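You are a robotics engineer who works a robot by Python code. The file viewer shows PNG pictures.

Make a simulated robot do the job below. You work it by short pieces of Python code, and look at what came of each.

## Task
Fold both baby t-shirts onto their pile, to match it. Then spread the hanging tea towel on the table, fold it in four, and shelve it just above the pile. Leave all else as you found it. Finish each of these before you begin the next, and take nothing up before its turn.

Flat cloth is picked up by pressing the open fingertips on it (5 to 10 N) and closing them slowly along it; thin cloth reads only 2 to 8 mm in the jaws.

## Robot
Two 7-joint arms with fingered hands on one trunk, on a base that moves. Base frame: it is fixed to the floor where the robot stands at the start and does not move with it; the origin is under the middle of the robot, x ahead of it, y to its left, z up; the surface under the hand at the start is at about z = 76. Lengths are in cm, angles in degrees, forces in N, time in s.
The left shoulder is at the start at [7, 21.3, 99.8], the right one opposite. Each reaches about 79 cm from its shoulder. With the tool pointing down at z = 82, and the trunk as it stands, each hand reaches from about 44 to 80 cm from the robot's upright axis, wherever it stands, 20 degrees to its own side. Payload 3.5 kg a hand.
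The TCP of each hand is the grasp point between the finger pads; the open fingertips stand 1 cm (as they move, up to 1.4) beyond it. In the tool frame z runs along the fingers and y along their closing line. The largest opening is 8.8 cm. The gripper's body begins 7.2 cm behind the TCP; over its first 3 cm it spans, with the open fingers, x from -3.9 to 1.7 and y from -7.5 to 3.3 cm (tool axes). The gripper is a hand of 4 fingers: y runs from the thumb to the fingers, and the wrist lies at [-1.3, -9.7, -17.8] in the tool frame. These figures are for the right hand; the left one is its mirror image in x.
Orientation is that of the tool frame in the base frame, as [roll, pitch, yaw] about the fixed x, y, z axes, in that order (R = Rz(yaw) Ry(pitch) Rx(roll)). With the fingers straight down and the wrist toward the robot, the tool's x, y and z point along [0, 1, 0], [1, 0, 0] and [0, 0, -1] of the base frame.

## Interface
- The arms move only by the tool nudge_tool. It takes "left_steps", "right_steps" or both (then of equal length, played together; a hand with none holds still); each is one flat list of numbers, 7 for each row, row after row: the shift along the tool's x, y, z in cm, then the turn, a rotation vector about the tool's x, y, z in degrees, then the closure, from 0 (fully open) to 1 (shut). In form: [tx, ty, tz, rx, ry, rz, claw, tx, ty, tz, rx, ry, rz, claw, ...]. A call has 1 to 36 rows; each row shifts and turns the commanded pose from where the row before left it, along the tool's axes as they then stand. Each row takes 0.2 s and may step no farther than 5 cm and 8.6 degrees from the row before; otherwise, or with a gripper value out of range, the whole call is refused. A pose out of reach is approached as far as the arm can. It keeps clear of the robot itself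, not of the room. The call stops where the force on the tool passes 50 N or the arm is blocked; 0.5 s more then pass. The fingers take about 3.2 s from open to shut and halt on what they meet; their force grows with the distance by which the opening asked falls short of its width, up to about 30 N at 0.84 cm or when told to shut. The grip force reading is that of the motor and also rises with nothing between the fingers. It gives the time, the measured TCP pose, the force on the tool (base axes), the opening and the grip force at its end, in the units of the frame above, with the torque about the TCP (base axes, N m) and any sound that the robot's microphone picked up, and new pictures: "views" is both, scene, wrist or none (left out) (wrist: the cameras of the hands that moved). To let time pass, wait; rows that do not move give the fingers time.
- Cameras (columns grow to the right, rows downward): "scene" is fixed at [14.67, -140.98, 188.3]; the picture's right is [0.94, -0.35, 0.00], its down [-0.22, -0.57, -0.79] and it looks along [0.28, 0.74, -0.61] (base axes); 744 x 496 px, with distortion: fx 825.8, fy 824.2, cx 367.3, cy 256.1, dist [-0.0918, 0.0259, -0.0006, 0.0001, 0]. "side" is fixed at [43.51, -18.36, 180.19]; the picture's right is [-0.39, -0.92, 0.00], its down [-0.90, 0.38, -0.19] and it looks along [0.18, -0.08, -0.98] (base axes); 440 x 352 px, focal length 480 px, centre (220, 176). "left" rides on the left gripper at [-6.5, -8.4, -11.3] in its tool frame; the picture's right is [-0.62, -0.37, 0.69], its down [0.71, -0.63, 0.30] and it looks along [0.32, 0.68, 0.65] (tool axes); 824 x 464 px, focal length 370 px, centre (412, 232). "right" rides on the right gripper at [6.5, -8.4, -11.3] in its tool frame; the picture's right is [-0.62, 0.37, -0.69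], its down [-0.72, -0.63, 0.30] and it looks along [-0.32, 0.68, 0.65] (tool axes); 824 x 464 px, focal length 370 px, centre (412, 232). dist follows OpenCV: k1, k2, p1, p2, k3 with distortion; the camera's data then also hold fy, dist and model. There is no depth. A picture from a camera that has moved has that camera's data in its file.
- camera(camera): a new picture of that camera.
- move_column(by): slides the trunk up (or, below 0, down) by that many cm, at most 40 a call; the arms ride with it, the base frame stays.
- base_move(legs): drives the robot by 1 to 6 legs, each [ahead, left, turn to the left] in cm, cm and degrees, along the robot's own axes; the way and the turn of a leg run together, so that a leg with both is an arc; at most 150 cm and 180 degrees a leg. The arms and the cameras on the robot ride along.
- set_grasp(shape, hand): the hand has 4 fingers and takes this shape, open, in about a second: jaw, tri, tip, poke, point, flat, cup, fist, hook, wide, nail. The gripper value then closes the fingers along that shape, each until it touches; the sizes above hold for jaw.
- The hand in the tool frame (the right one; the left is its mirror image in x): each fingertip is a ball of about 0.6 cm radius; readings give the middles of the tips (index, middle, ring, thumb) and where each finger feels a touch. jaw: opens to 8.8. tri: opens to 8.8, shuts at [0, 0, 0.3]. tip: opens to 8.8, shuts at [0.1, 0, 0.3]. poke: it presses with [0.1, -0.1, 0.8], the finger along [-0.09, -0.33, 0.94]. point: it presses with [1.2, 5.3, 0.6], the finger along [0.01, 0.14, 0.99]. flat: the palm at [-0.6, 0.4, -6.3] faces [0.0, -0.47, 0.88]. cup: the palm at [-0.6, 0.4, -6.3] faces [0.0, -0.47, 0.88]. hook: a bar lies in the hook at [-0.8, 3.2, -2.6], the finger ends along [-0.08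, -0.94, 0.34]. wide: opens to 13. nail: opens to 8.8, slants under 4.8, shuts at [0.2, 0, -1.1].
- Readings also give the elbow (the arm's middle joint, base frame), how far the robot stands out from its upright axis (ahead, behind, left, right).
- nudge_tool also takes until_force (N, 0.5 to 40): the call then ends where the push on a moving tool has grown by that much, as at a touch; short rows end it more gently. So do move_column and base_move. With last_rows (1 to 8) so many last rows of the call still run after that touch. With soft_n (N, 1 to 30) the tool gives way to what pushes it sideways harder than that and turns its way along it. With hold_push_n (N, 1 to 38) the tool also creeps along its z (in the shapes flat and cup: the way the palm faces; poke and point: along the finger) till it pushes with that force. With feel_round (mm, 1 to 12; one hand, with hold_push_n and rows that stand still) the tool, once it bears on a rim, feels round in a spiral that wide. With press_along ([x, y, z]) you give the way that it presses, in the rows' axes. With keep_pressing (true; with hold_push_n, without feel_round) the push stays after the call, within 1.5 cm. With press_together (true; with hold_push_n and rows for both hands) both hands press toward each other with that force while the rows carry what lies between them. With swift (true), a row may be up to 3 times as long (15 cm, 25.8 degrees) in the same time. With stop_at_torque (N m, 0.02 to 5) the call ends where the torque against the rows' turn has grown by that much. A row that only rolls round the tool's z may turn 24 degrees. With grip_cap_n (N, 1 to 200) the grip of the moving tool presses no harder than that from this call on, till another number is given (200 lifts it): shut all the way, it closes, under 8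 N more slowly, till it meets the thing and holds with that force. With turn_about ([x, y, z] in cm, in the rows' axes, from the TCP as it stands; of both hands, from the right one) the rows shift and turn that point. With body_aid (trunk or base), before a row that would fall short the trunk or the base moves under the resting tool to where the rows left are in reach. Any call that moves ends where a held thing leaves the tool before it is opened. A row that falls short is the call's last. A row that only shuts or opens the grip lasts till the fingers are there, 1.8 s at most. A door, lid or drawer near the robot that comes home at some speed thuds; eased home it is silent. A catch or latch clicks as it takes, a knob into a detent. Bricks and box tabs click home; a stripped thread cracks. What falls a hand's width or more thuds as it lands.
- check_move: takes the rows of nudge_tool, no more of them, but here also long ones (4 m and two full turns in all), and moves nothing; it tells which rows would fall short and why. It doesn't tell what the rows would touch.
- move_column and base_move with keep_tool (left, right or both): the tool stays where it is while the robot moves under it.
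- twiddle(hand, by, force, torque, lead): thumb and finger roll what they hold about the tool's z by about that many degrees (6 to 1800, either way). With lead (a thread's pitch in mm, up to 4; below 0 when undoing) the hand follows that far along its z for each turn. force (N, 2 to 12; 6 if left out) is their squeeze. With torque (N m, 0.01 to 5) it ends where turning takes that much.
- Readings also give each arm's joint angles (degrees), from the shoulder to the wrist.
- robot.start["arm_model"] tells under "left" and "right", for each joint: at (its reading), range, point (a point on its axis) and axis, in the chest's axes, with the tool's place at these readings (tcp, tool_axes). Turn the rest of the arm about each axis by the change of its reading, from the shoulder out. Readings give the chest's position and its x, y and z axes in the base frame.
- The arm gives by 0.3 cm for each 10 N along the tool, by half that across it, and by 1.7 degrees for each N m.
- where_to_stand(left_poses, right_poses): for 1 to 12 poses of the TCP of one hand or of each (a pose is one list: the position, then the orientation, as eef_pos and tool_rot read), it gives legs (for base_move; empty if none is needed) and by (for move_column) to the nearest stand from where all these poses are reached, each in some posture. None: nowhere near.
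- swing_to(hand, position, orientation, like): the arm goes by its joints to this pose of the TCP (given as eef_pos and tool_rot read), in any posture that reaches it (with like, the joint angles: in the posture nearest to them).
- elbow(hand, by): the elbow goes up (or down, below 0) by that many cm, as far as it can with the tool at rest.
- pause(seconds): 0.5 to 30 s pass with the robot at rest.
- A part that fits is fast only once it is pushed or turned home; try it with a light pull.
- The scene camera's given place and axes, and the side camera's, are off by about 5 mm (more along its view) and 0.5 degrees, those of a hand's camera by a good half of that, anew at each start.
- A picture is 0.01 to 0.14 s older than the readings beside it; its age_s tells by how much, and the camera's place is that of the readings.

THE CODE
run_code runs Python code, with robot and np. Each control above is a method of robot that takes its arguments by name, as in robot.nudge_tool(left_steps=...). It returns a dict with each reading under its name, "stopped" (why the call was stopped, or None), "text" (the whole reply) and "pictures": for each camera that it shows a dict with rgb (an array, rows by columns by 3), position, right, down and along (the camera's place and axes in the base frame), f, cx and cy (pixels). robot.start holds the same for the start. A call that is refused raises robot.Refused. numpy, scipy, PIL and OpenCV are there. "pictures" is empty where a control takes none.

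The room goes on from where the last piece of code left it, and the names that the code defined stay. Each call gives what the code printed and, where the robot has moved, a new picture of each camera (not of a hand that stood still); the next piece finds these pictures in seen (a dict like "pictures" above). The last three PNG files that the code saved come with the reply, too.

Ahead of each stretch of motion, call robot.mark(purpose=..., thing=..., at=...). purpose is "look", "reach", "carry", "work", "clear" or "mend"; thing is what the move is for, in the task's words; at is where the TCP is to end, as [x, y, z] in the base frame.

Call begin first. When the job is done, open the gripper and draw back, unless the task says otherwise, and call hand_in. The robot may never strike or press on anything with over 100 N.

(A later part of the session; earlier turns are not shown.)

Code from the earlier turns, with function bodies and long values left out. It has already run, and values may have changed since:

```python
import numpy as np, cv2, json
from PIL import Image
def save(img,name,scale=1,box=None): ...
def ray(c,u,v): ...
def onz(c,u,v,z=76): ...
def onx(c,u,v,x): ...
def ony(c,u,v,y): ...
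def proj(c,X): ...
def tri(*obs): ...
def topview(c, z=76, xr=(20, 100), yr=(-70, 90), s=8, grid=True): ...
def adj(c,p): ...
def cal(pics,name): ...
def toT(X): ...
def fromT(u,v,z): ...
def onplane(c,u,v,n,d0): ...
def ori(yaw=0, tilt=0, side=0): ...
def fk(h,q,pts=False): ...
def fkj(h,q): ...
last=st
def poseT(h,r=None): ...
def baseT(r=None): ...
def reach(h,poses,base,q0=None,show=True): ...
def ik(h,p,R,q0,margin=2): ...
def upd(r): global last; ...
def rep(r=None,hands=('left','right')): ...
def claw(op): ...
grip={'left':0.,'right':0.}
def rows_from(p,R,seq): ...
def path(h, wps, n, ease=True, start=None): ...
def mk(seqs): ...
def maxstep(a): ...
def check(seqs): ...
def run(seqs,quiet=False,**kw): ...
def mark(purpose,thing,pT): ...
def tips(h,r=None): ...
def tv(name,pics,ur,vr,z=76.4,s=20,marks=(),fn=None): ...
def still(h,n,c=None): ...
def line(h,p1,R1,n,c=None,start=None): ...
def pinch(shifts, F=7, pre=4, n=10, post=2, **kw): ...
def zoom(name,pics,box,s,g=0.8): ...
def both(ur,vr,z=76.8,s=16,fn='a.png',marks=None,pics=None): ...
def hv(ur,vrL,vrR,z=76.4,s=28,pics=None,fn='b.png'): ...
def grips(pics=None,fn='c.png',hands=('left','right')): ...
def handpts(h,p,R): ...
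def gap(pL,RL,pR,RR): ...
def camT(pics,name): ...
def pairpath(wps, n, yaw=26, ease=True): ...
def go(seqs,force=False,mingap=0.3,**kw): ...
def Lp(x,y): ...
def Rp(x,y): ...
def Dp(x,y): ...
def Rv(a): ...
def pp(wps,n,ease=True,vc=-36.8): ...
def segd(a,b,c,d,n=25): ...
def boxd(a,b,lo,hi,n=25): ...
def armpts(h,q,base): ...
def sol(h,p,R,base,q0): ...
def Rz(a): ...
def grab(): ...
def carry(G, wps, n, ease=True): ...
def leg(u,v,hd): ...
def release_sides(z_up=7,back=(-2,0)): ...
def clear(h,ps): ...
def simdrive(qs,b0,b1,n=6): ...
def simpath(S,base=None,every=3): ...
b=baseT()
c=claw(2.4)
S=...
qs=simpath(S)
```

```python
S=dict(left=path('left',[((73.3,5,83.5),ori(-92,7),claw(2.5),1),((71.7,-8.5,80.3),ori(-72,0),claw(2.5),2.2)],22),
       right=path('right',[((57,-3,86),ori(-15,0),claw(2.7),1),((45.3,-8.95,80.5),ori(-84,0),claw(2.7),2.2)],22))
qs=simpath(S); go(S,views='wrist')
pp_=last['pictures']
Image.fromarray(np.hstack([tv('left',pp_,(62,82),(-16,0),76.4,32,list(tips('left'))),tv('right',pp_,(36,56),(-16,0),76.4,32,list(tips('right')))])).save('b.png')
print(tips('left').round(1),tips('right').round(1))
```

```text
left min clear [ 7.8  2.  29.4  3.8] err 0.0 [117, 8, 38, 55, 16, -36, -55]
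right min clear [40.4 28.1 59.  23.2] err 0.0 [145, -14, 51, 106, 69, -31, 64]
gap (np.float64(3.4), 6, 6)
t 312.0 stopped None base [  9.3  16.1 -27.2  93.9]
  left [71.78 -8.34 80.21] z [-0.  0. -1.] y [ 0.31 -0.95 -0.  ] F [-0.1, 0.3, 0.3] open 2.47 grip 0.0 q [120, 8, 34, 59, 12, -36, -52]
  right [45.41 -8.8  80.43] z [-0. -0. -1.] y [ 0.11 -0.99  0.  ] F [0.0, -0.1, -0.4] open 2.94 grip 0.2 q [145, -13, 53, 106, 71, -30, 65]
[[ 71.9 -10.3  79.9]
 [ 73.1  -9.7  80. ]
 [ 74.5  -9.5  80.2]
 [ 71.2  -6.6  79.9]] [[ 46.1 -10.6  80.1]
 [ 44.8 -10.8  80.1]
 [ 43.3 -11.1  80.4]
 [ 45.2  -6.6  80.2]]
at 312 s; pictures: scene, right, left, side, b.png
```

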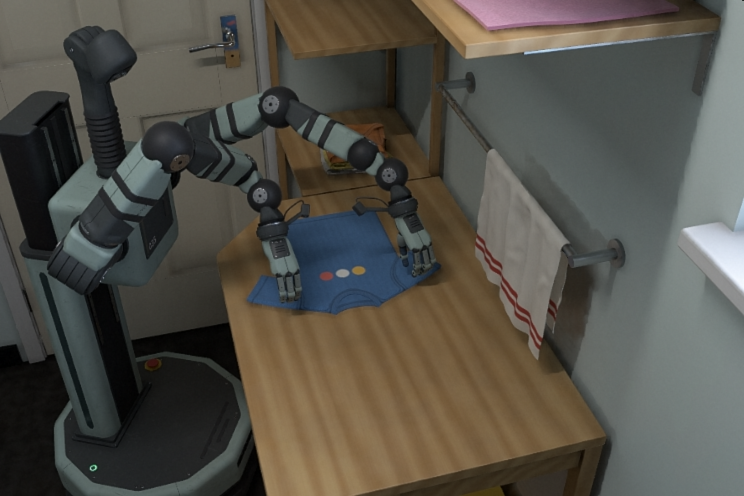

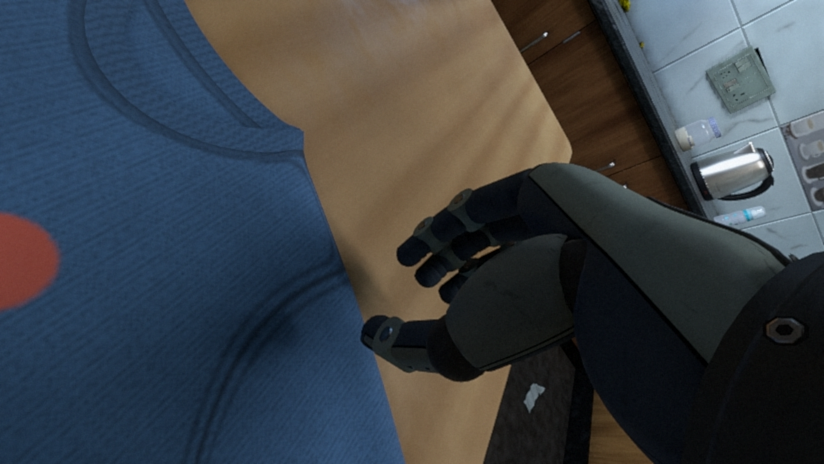

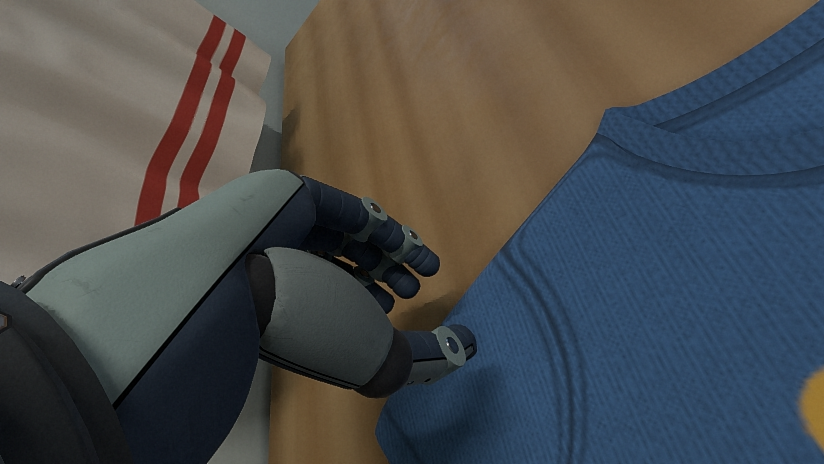

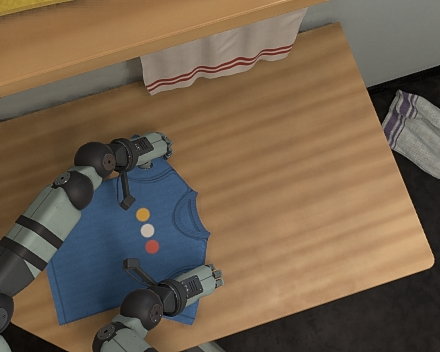

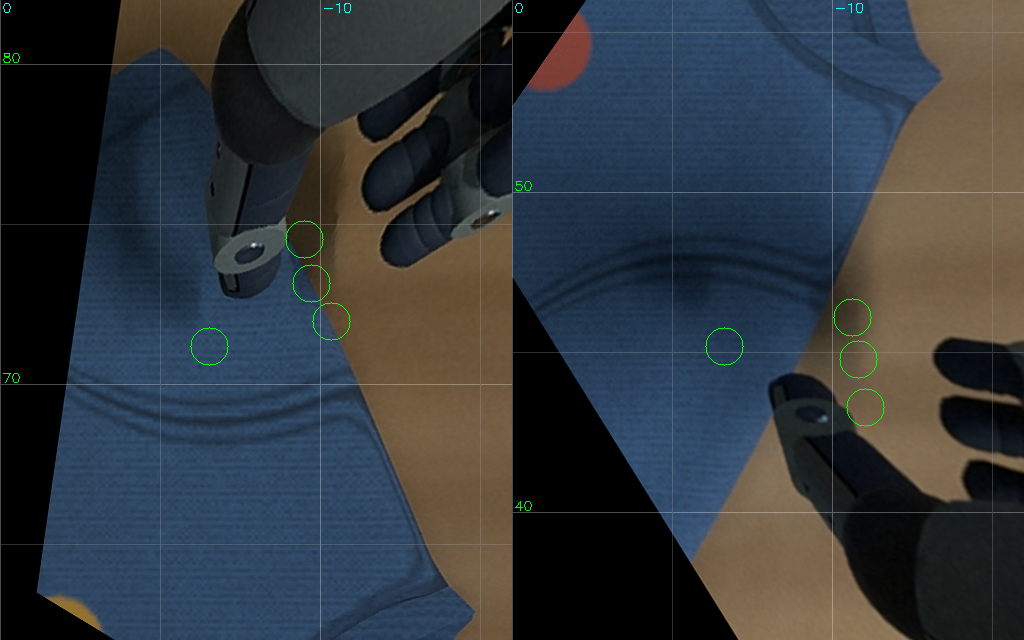

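```python
go(dict(left=path('left',[((71.8,-8.9,78.6),ori(-72,0),grip['left'],1),((71.8,-8.9,76.9),ori(-72,0),grip['left'],2)],5,ease=False),
        right=path('right',[((45.3,-8.6,78.8),ori(-84,0),grip['right'],1),((45.3,-8.6,76.9),ori(-84,0),grip['right'],2)],5,ease=False)),until_force=3)
pinch({'left':-1.2,'right':-1.3},F=6,pre=4,n=8,post=2,grip_cap_n=15,views='wrist')
```

```text
gap (np.float64(8.1), 0, 0)
t 314.2 stopped stopped in row 5 (left hand): the force on the tool changed by as much as was asked; the commanded pose now lies on the row's line, as far along as the tool got base [  9.3  16.1 -27.2  93.9]
  left [71.84 -8.91 77.34] z [ 0. -0. -1.] y [ 0.31 -0.95  0.  ] F [-0.8, -0.3, 0.9] open 2.5 grip 0.2 q [116, 8, 34, 59, 11, -32, -52]
  right [45.23 -8.62 77.25] z [-0.  0. -1.] y [ 0.11 -0.99 -0.  ] F [-0.3, 0.1, 0.0] open 2.96 grip 0.1 q [141, -15, 52, 108, 69, -27, 69]
t 317.5 stopped None base [  9.3  16.1 -27.2  93.9]
  left [71.43 -7.94 77.13] z [ 0.01 -0.01 -1.  ] y [ 0.32 -0.95  0.01] F [0.4, -2.2, 6.3] open 0.61 grip 15.3 q [118, 10, 34, 63, 10, -30, -52]
  right [45.1  -7.45 76.98] z [ 0.01 -0.   -1.  ] y [ 0.1 -1.   0. ] F [0.0, -1.6, 7.6] open 0.73 grip 15.2 q [141, -16, 53, 107, 70, -27, 71]
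at 317 s; pictures: scene, right, left, side
```

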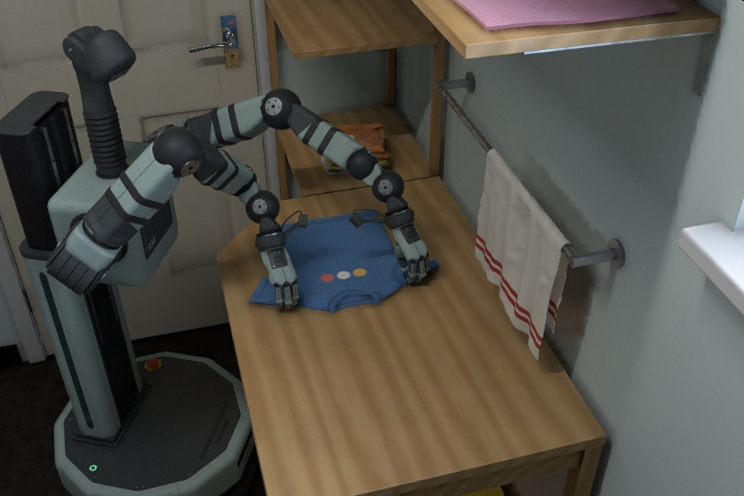

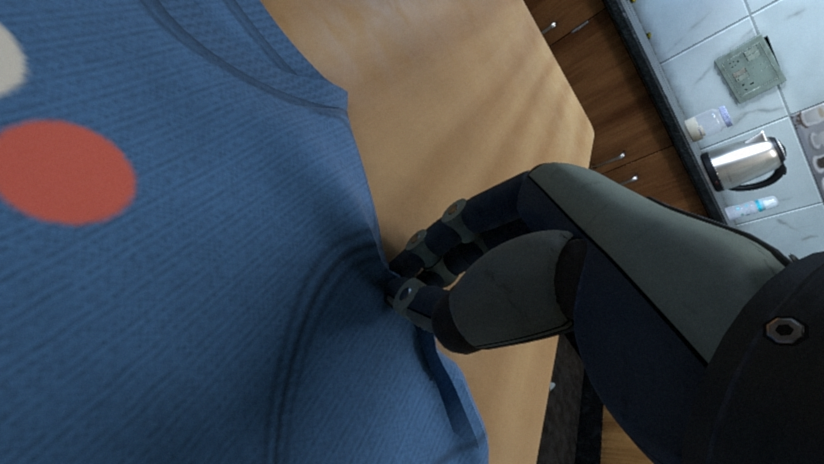

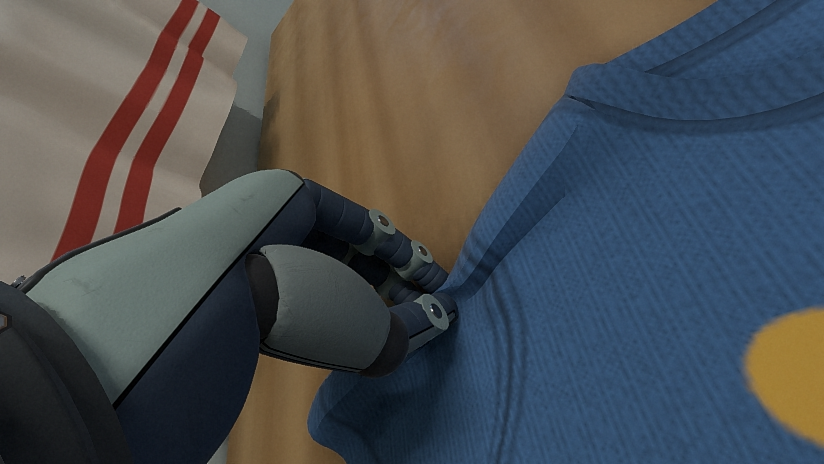

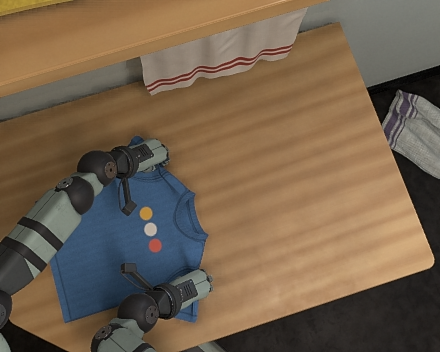

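```python
def pair(wps,n,ease=True):
    # (u,v,z,halfsep,turn,yawL,yawR,pitch,claw,t)
    L=[];R=[]
    for u,v,z,hs,a,yl,yr,pt,c,t in wps:
        d=Rz(a)@np.array([0,hs,0]); ce=np.array([u,v,z])
        L.append((ce+d,Rz(a)@Rv(pt)@ori(yl),c,t)); R.append((ce-d,Rz(a)@Rv(pt)@ori(yr),c,t))
    return dict(left=path('left',L,n,ease),right=path('right',R,n,ease))
mark('work','blue t-shirt',(43,9,79))
S=pair([(58.4,-7,81,13.2,-88,14,6,0,1,1),(60,-5.5,89,13.25,-70,2,9,0,1,3),(64.5,-11,97,13.3,-27,-10,10,0,1,6.5)],26)
simpath(S); go(S,views='both')
```

```text
left min clear [24.9  3.3 32.4 10.7] err 0.0 [141, 15, 46, 68, 51, -31, -39]
right min clear [50.3 27.7 57.7 29.2] err 0.0 [141, 12, 46, 67, 50, -31, -37]
gap (np.float64(8.0), 0, 0)
t 323.2 stopped None base [  9.3  16.1 -27.2  93.9]
  left [70.56  0.83 96.61] z [-0.01  0.01 -1.  ] y [ 0.8  -0.6  -0.01] F [-0.8, -0.2, 0.0] open 0.6 grip 14.4 q [148, 11, 31, 74, 34, -36, -26]
  right [ 58.64 -22.78  96.54] z [-0.01  0.   -1.  ] y [ 0.96 -0.29 -0.01] F [0.0, 0.4, -0.7] open 0.38 grip 14.8 q [147, 9, 34, 73, 36, -35, -26]
at 323 s; pictures: scene, right, left, side
```

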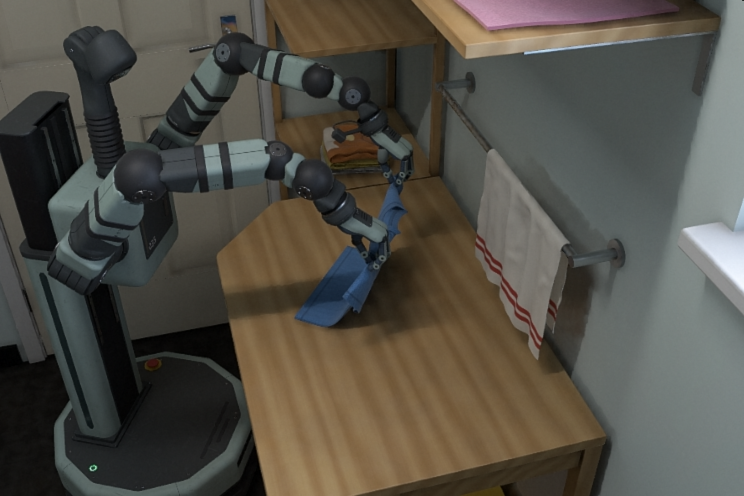

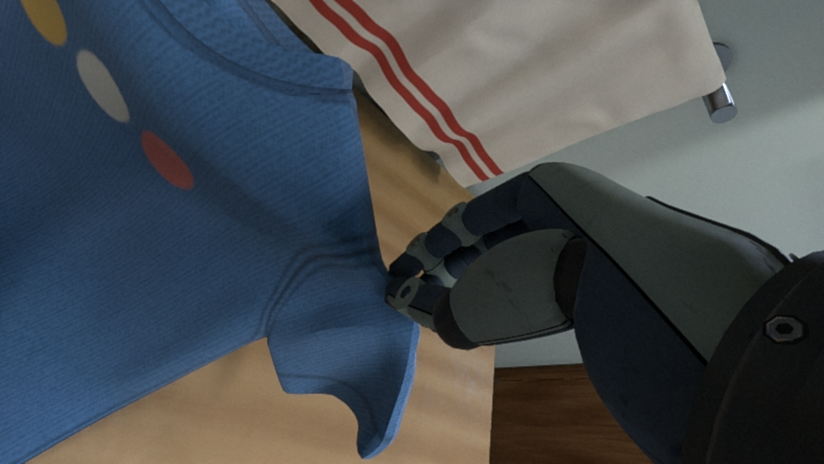

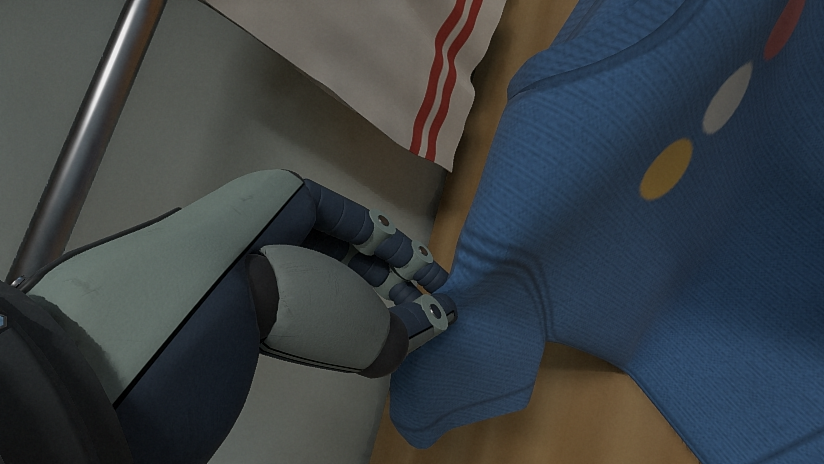

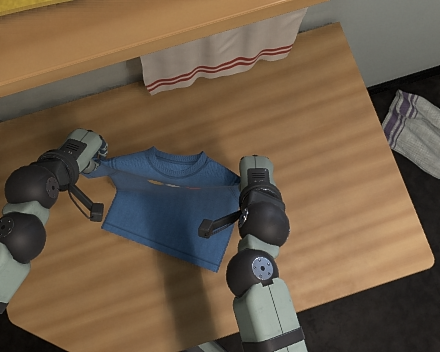

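```python
for base in [(7,-3,0,107),(5,-3,0,107),(9,-3,0,107)]:
    for h,sg in (('left',1),('right',-1)):
        q=last[h+'_joint angles']; o=[]
        for u,z,t in [(74,108,10),(66,98,5),(56,88,15),(49,82,28),(45,79,38)]:
            q,e,ps=sol(h,(u,-3+sg*13.3,z),Rv(t)@ori(-sg*10),base,q); o.append(round(e,1))
        print(base,h,o,q.round(0))
upd(robot.move_column(by=13)); rep()
upd(robot.base_move(legs=[leg(6.5,-3,0)])); rep()
```

```text
(7, -3, 0, 107) left [np.float64(0.0), np.float64(0.0), np.float64(0.0), np.float64(0.8), np.float64(0.4)] [ 63.  42.  76. 142.  73. 113. -18.]
(7, -3, 0, 107) right [np.float64(0.0), np.float64(0.0), np.float64(0.0), np.float64(0.8), np.float64(0.4)] [ 64.  42.  74. 142.  73. 113. -17.]
(5, -3, 0, 107) left [np.float64(0.0), np.float64(0.0), np.float64(0.0), np.float64(0.0), np.float64(0.0)] [ 97.  22.  33. 141.  31. 108. -17.]
(5, -3, 0, 107) right [np.float64(0.0), np.float64(0.0), np.float64(0.0), np.float64(0.0), np.float64(0.0)] [ 97.  22.  32. 141.  32. 108. -16.]
(9, -3, 0, 107) left [np.float64(0.0), np.float64(0.0), np.float64(0.0), np.float64(2.6), np.float64(2.2)] [ 78.  35.  54. 142.  54. 113. -18.]
(9, -3, 0, 107) right [np.float64(0.0), np.float64(0.0), np.float64(0.0), np.float64(2.6), np.float64(2.2)] [ 79.  35.  52. 142.  53. 113. -17.]
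t 326.3 stopped None base [  9.3  16.1 -27.2 106.9]
  left [ 70.68   0.85 109.52] z [-0.01  0.01 -1.  ] y [ 0.8  -0.6  -0.01] F [-0.6, -0.7, 0.1] open 0.6 grip 14.6 q [148, 11, 32, 74, 35, -36, -28]
  right [ 58.69 -22.83 109.43] z [-0.01  0.   -1.  ] y [ 0.96 -0.29 -0.01] F [0.0, 0.5, -0.7] open 0.38 grip 15.5 q [146, 9, 35, 73, 37, -35, -27]
t 328.5 stopped None base [  6.6  -2.8  -0.5 106.9]
  left [ 68.12  11.06 109.62] z [-0.01  0.01 -1.  ] y [ 0.98 -0.18 -0.01] F [-0.3, -1.0, 0.2] open 0.54 grip 15.1 q [148, 11, 32, 75, 35, -35, -28]
  right [ 67.99 -15.42 109.51] z [-0.01  0.   -1.  ] y [ 0.99  0.17 -0.01] F [0.0, 0.4, -0.6] open 0.38 grip 15.2 q [146, 9, 35, 73, 37, -35, -27]
at 329 s; pictures: scene, right, left, side
```

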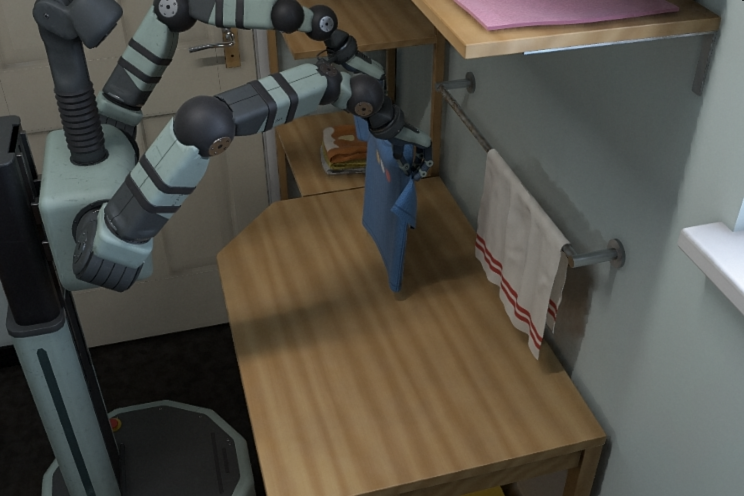

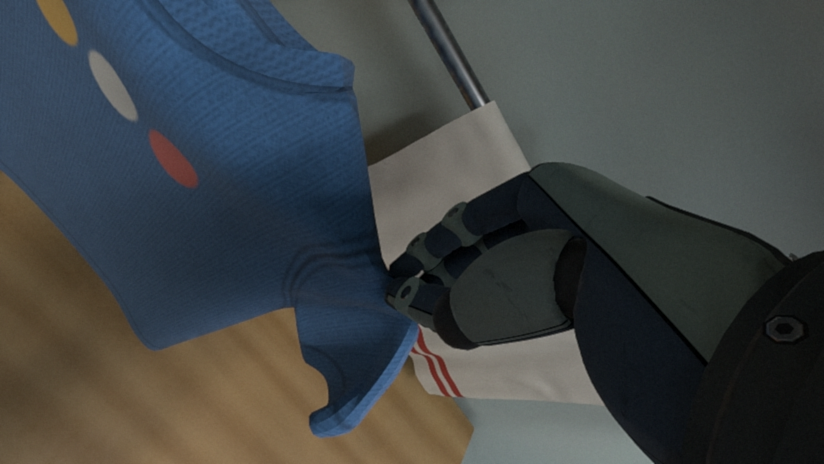

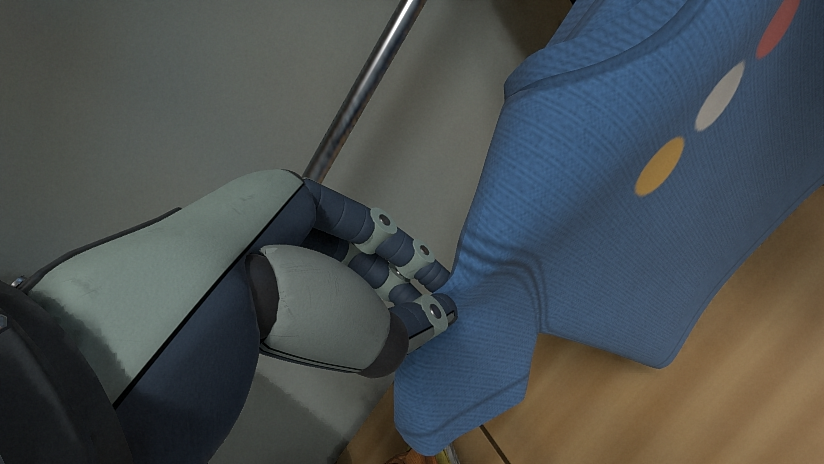

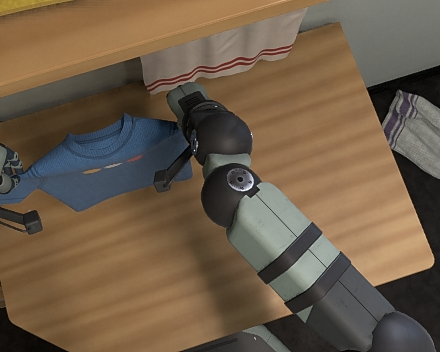

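```python
cL=camT(seen,'left'); cR=camT(seen,'right'); cD=camT(seen,'side'); cS=camT(seen,'scene')
print('hem R',tri((cR,152,349),(cS,398,293)))
print('hem L',tri((cL,665,368),(cD,79,211),(cS,364,226)))
print('neck L',tri((cL,510,78),(cD,69,133)))
print('neck R',tri((cR,351,62),(cD,129,114)))
print('cuff top R',tri((cR,314,432),(cS,392,211)))
print('armpit R',tri((cR,295,307),(cS,404,224)))
zoom('scene',seen,(340,100,460,310),5,0.7).save('a.png'); zoom('side',seen,(0,90,220,240),5,0.7).save('b.png')
```

```text
hem R (array([ 67. , -13.1,  77.8]), [0.61, 0.61])
hem L (array([66.5, 10.6, 79. ]), [0.08, 0.06, 0.07])
neck L (array([ 72.1,   1.5, 109.4]), [0.09, 0.09])
neck R (array([ 71.5,  -7.4, 111.1]), [0.8, 0.8])
cuff top R (array([ 64. , -19. , 103.1]), [0.09, 0.09])
armpit R (array([ 68.7, -15.2,  97.4]), [1.08, 1.08])
at 329 s; pictures: a.png, b.png
```

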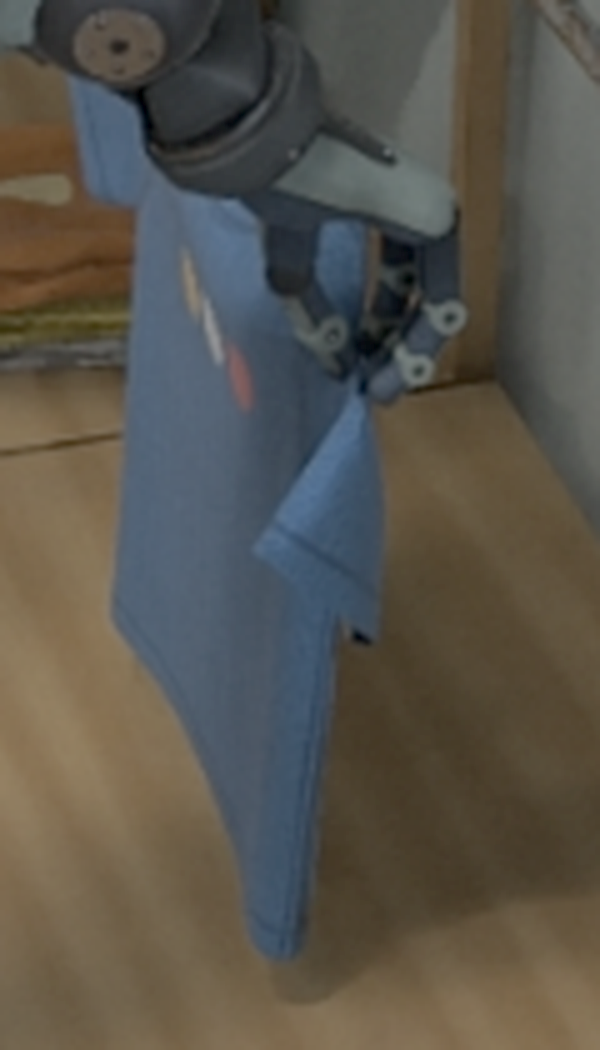

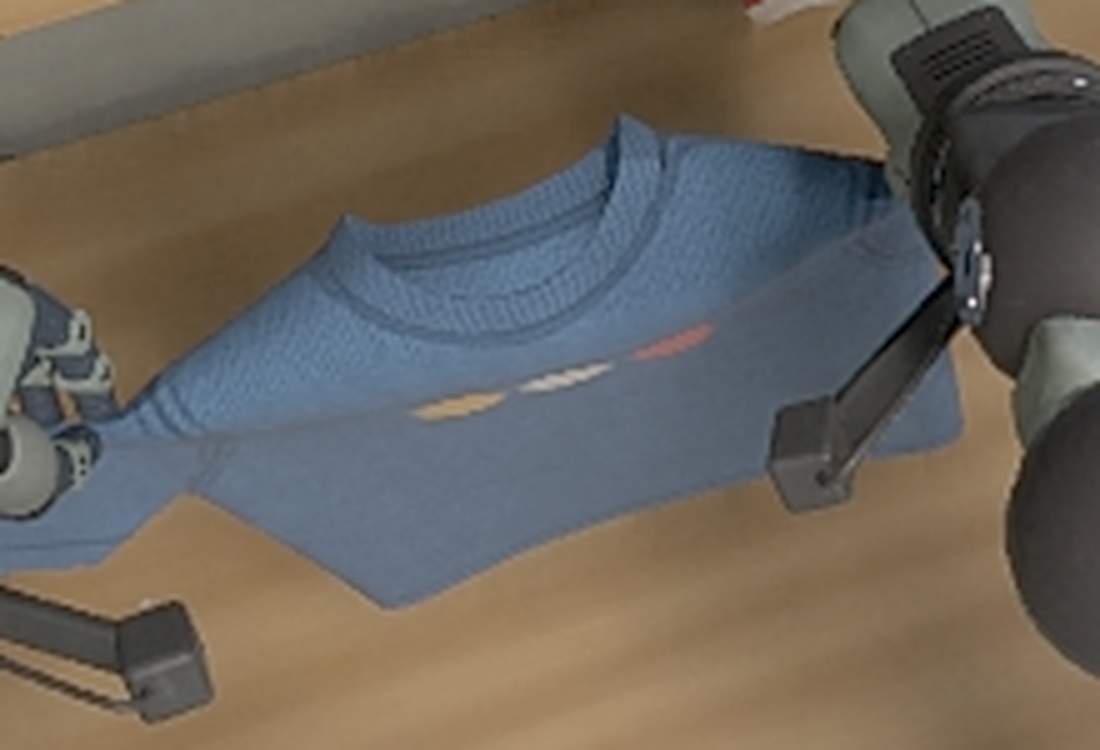

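```python
S=pair([(75.3,-2.5,108.6,13.3,0,-22,22,5,1,3),(74.3,-2.5,105.8,13.3,0,-26,26,6,1,4.6),(69.5,-2.5,101.3,13.3,0,-28,28,8,1,7),(61,-2.5,93.2,13.3,0,-28,28,12,1,11),(54,-2.5,86.8,13.3,0,-28,28,18,1,14.5)],28)
simpath(S); go(S,views='both')
zoom('scene',last['pictures'],(280,120,480,380),4,0.7).save('a.png')
```

```text
left min clear [22.1 10.9 26.7 15.8] err 0.0 [122, 49, 49, 134, 32, 40, -53]
right min clear [49.4 46.5 84.6 15.8] err 0.0 [121, 46, 49, 133, 31, 40, -52]
gap (np.float64(12.5), 0, 0)
t 335.5 stopped None base [  6.6  -2.8  -0.5 107. ]
  left [54.   10.87 86.77] z [ 0.31 -0.   -0.95] y [ 0.84 -0.47  0.27] F [-0.4, -0.6, 0.0] open 0.54 grip 14.7 q [139, 32, 23, 136, 10, 40, -47]
  right [ 53.98 -15.73  86.72] z [ 0.31 -0.   -0.95] y [0.84 0.47 0.27] F [0.4, 0.5, -0.4] open 0.37 grip 14.9 q [137, 30, 26, 135, 12, 40, -45]
at 336 s; pictures: scene, right, left, side, a.png
```

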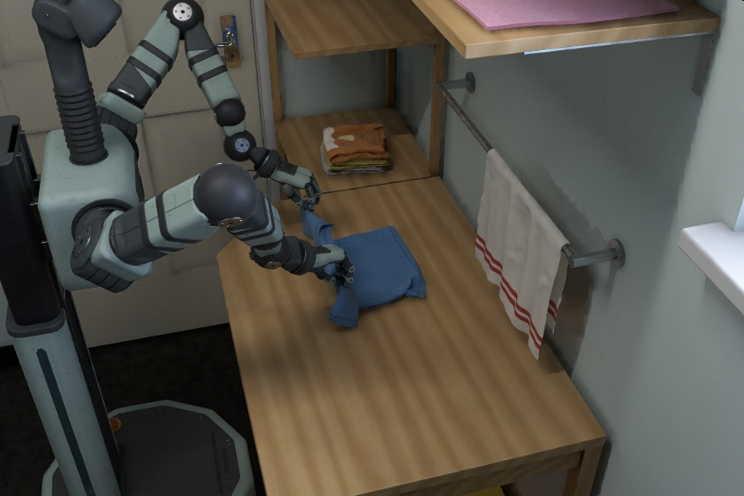

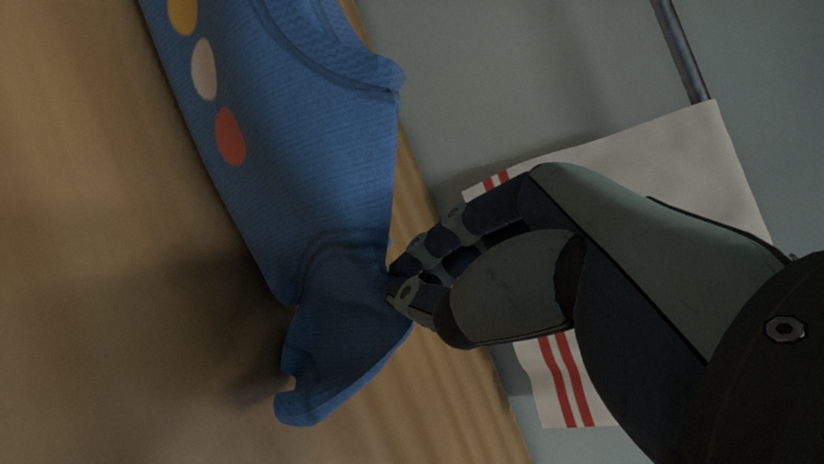

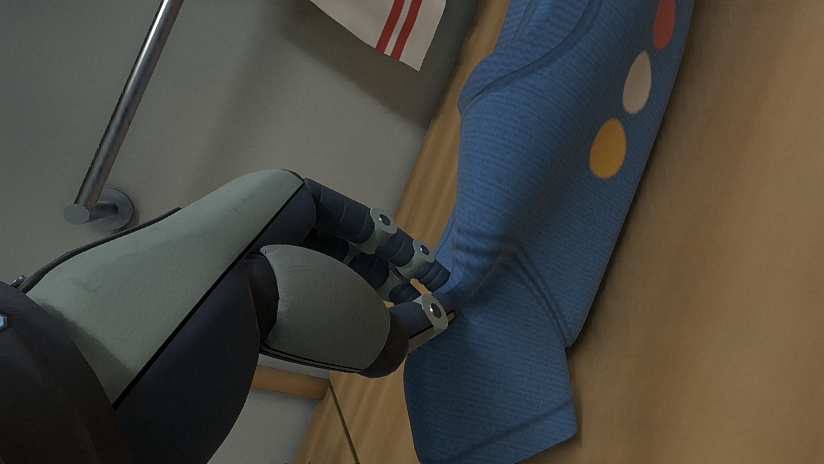

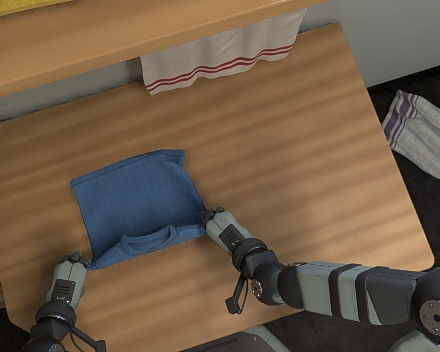

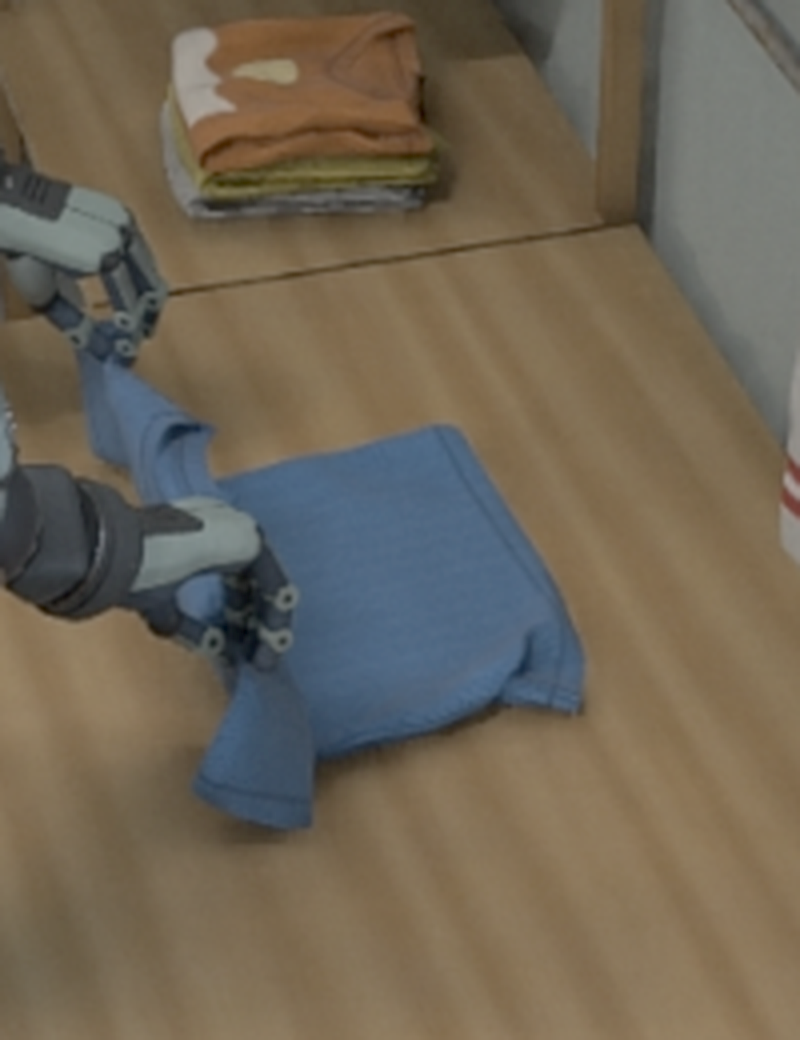

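```python
P=both((40,82),(-26,20),z=76.5,s=15)
zoom('scene',P,(320,210,440,340),8,0.7).save('b.png')
```

```text
at 336 s; pictures: a.png, b.png
```

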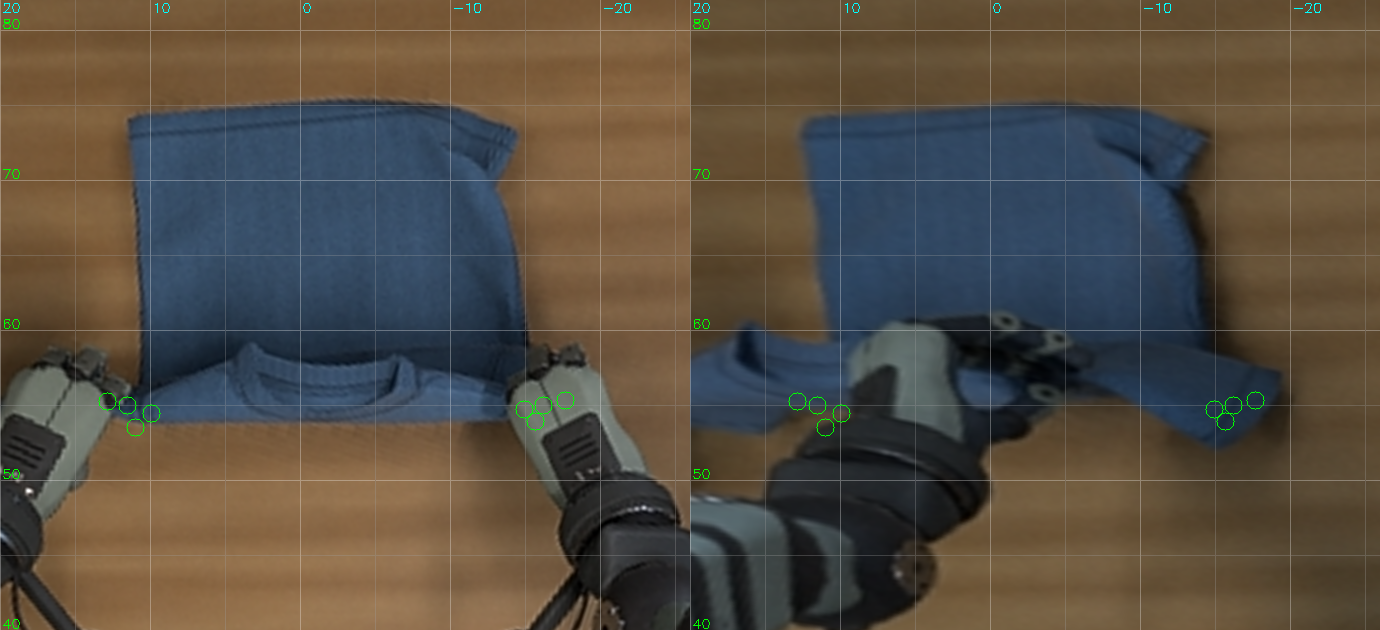

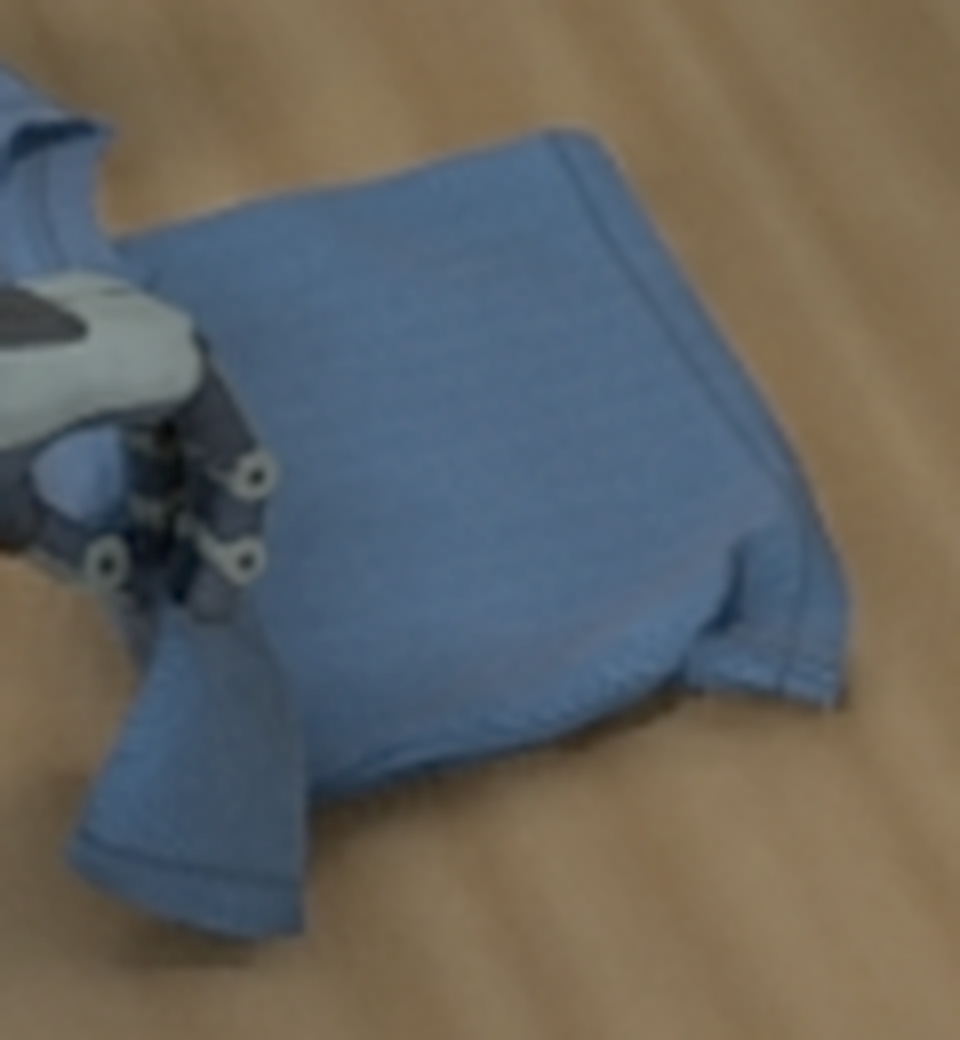

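```python
S=pair([(49.5,-2.5,82.8,13.35,0,-28,28,24,1,2),(46.3,-2.5,80.2,13.4,0,-28,28,28,1,3.4),(44.3,-2.5,78.9,13.4,0,-28,28,28,1,4.4)],13)
simpath(S); go(S,views='both')
zoom('scene',last['pictures'],(250,180,450,380),5,0.7).save('b.png')
P=both((32,82),(-28,22),z=76.5,s=14)
```

```text
left min clear [33.4 14.4 23.8 39.8] err 2.4 [71, 50, 35, 142, -82, 46, -164]
right min clear [64.2 51.5 84.6 39.8] err 2.0 [69, 48, 39, 142, -82, 49, -166]
gap (np.float64(18.5), 0, 0)
{'left_steps': (np.float64(1.28), np.float64(1.26)), 'right_steps': (np.float64(1.28), np.float64(1.26))} left hand would fall short: row 7, 8, 9, 10, 11, 12 (row 7: joint 4 at its end (1 is at the shoulder); short by 0.6 cm and 1.0 degrees; the last pose is in reach with the trunk moved by 5.0 cm; with body_aid the robot looks for a place from which the rows are in reach)
right hand would fall short: row 8, 9, 10, 11, 13 (row 8: joint 4 at its end (1 is at the shoulder); short by 0.6 cm and 1.0 degrees; the last pose is in reach with the trunk moved by 5.0 cm; with body_aid the robot looks for a place from which the rows are in reach)
left fingertips at the last pose, as now bent (base frame): [[45.5, 5.8, 78.8], [46.2, 7.2, 79.2], [46.4, 8.6, 79.5], [44.7, 6.9, 78.6]]
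right fingertips at the last pose, as now bent (base frame): [[43.4, -19.2, 79.0], [43.6, -20.6, 79.1], [43.7, -22.0, 79.6], [42.6, -19.9, 78.9]]
Traceback (most recent call last):
  File "code110", line 2, in <module>
    simpath(S); go(S,views='both')
                ~~^^^^^^^^^^^^^^^^
  File "code46", line 9, in go
    print(ms,t); raise RuntimeError('not run')
                 ^^^^^^^^^^^^^^^^^^^^^^^^^^^^^
RuntimeError: not run
at 336 s; pictures: scene, side
```

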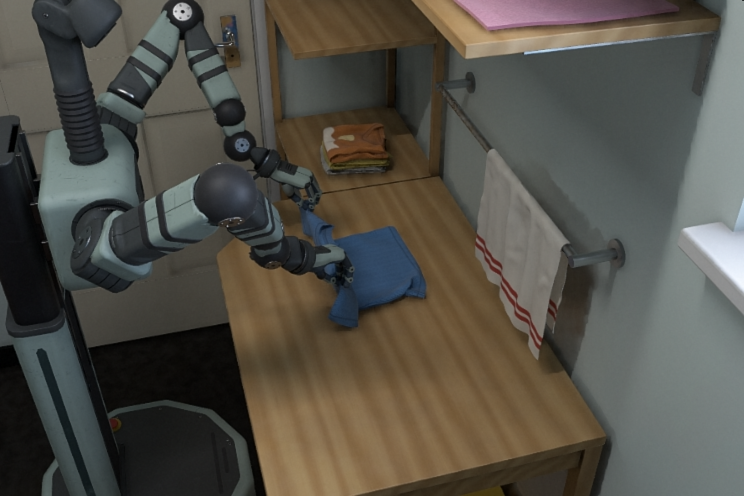

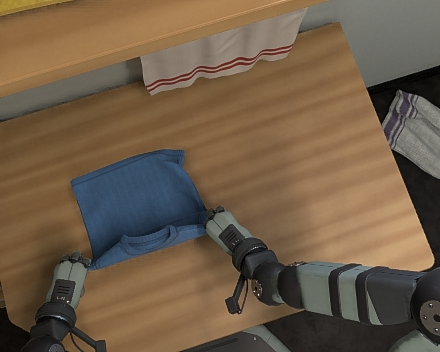

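```python
upd(robot.base_move(legs=[[-4,0,0]])); rep()
S=pair([(48.3,-2.5,83.2,13.35,0,-28,28,23,1,2),(46.0,-2.5,80.3,13.4,0,-28,28,28,1,3.6),(44.3,-2.5,78.9,13.4,0,-28,28,28,1,4.8)],11)
simpath(S); go(S,views='both')
zoom('scene',last['pictures'],(250,180,450,380),5,0.7).save('b.png')
P=both((32,82),(-28,22),z=76.5,s=14)
```

```text
t 337.8 stopped None base [  2.6  -2.6  -0.7 107. ]
  left [50.16 10.89 86.76] z [ 0.31 -0.   -0.95] y [ 0.84 -0.47  0.27] F [0.0, -1.0, -0.4] open 0.54 grip 14.9 q [139, 32, 23, 136, 10, 39, -47]
  right [ 50.16 -15.74  86.74] z [ 0.31 -0.01 -0.95] y [0.84 0.47 0.27] F [0.2, 0.9, -0.6] open 0.37 grip 15.0 q [137, 30, 26, 134, 12, 39, -45]
left min clear [34.9 19.5 22.9 42.8] err 0.0 [78, 54, 42, 140, -62, 56, -148]
right min clear [66.2 52.4 84.7 42.8] err 0.0 [82, 50, 38, 139, -61, 57, -144]
gap (np.float64(18.5), 0, 0)
t 341.3 stopped None base [  2.6  -2.7  -0.7 106.9]
  left [44.35 10.97 78.96] z [ 0.47 -0.   -0.88] y [ 0.78 -0.47  0.42] F [-0.3, -0.8, 0.3] open 0.13 grip 15.3 q [82, 49, 33, 141, -73, 56, -152]
  right [ 44.2  -15.85  78.94] z [ 0.47 -0.   -0.88] y [0.78 0.47 0.42] F [0.4, 0.4, -0.5] open 0.37 grip 14.9 q [84, 45, 32, 140, -74, 57, -151]
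at 342 s; pictures: scene, right, left, side, b.png, a.png
```

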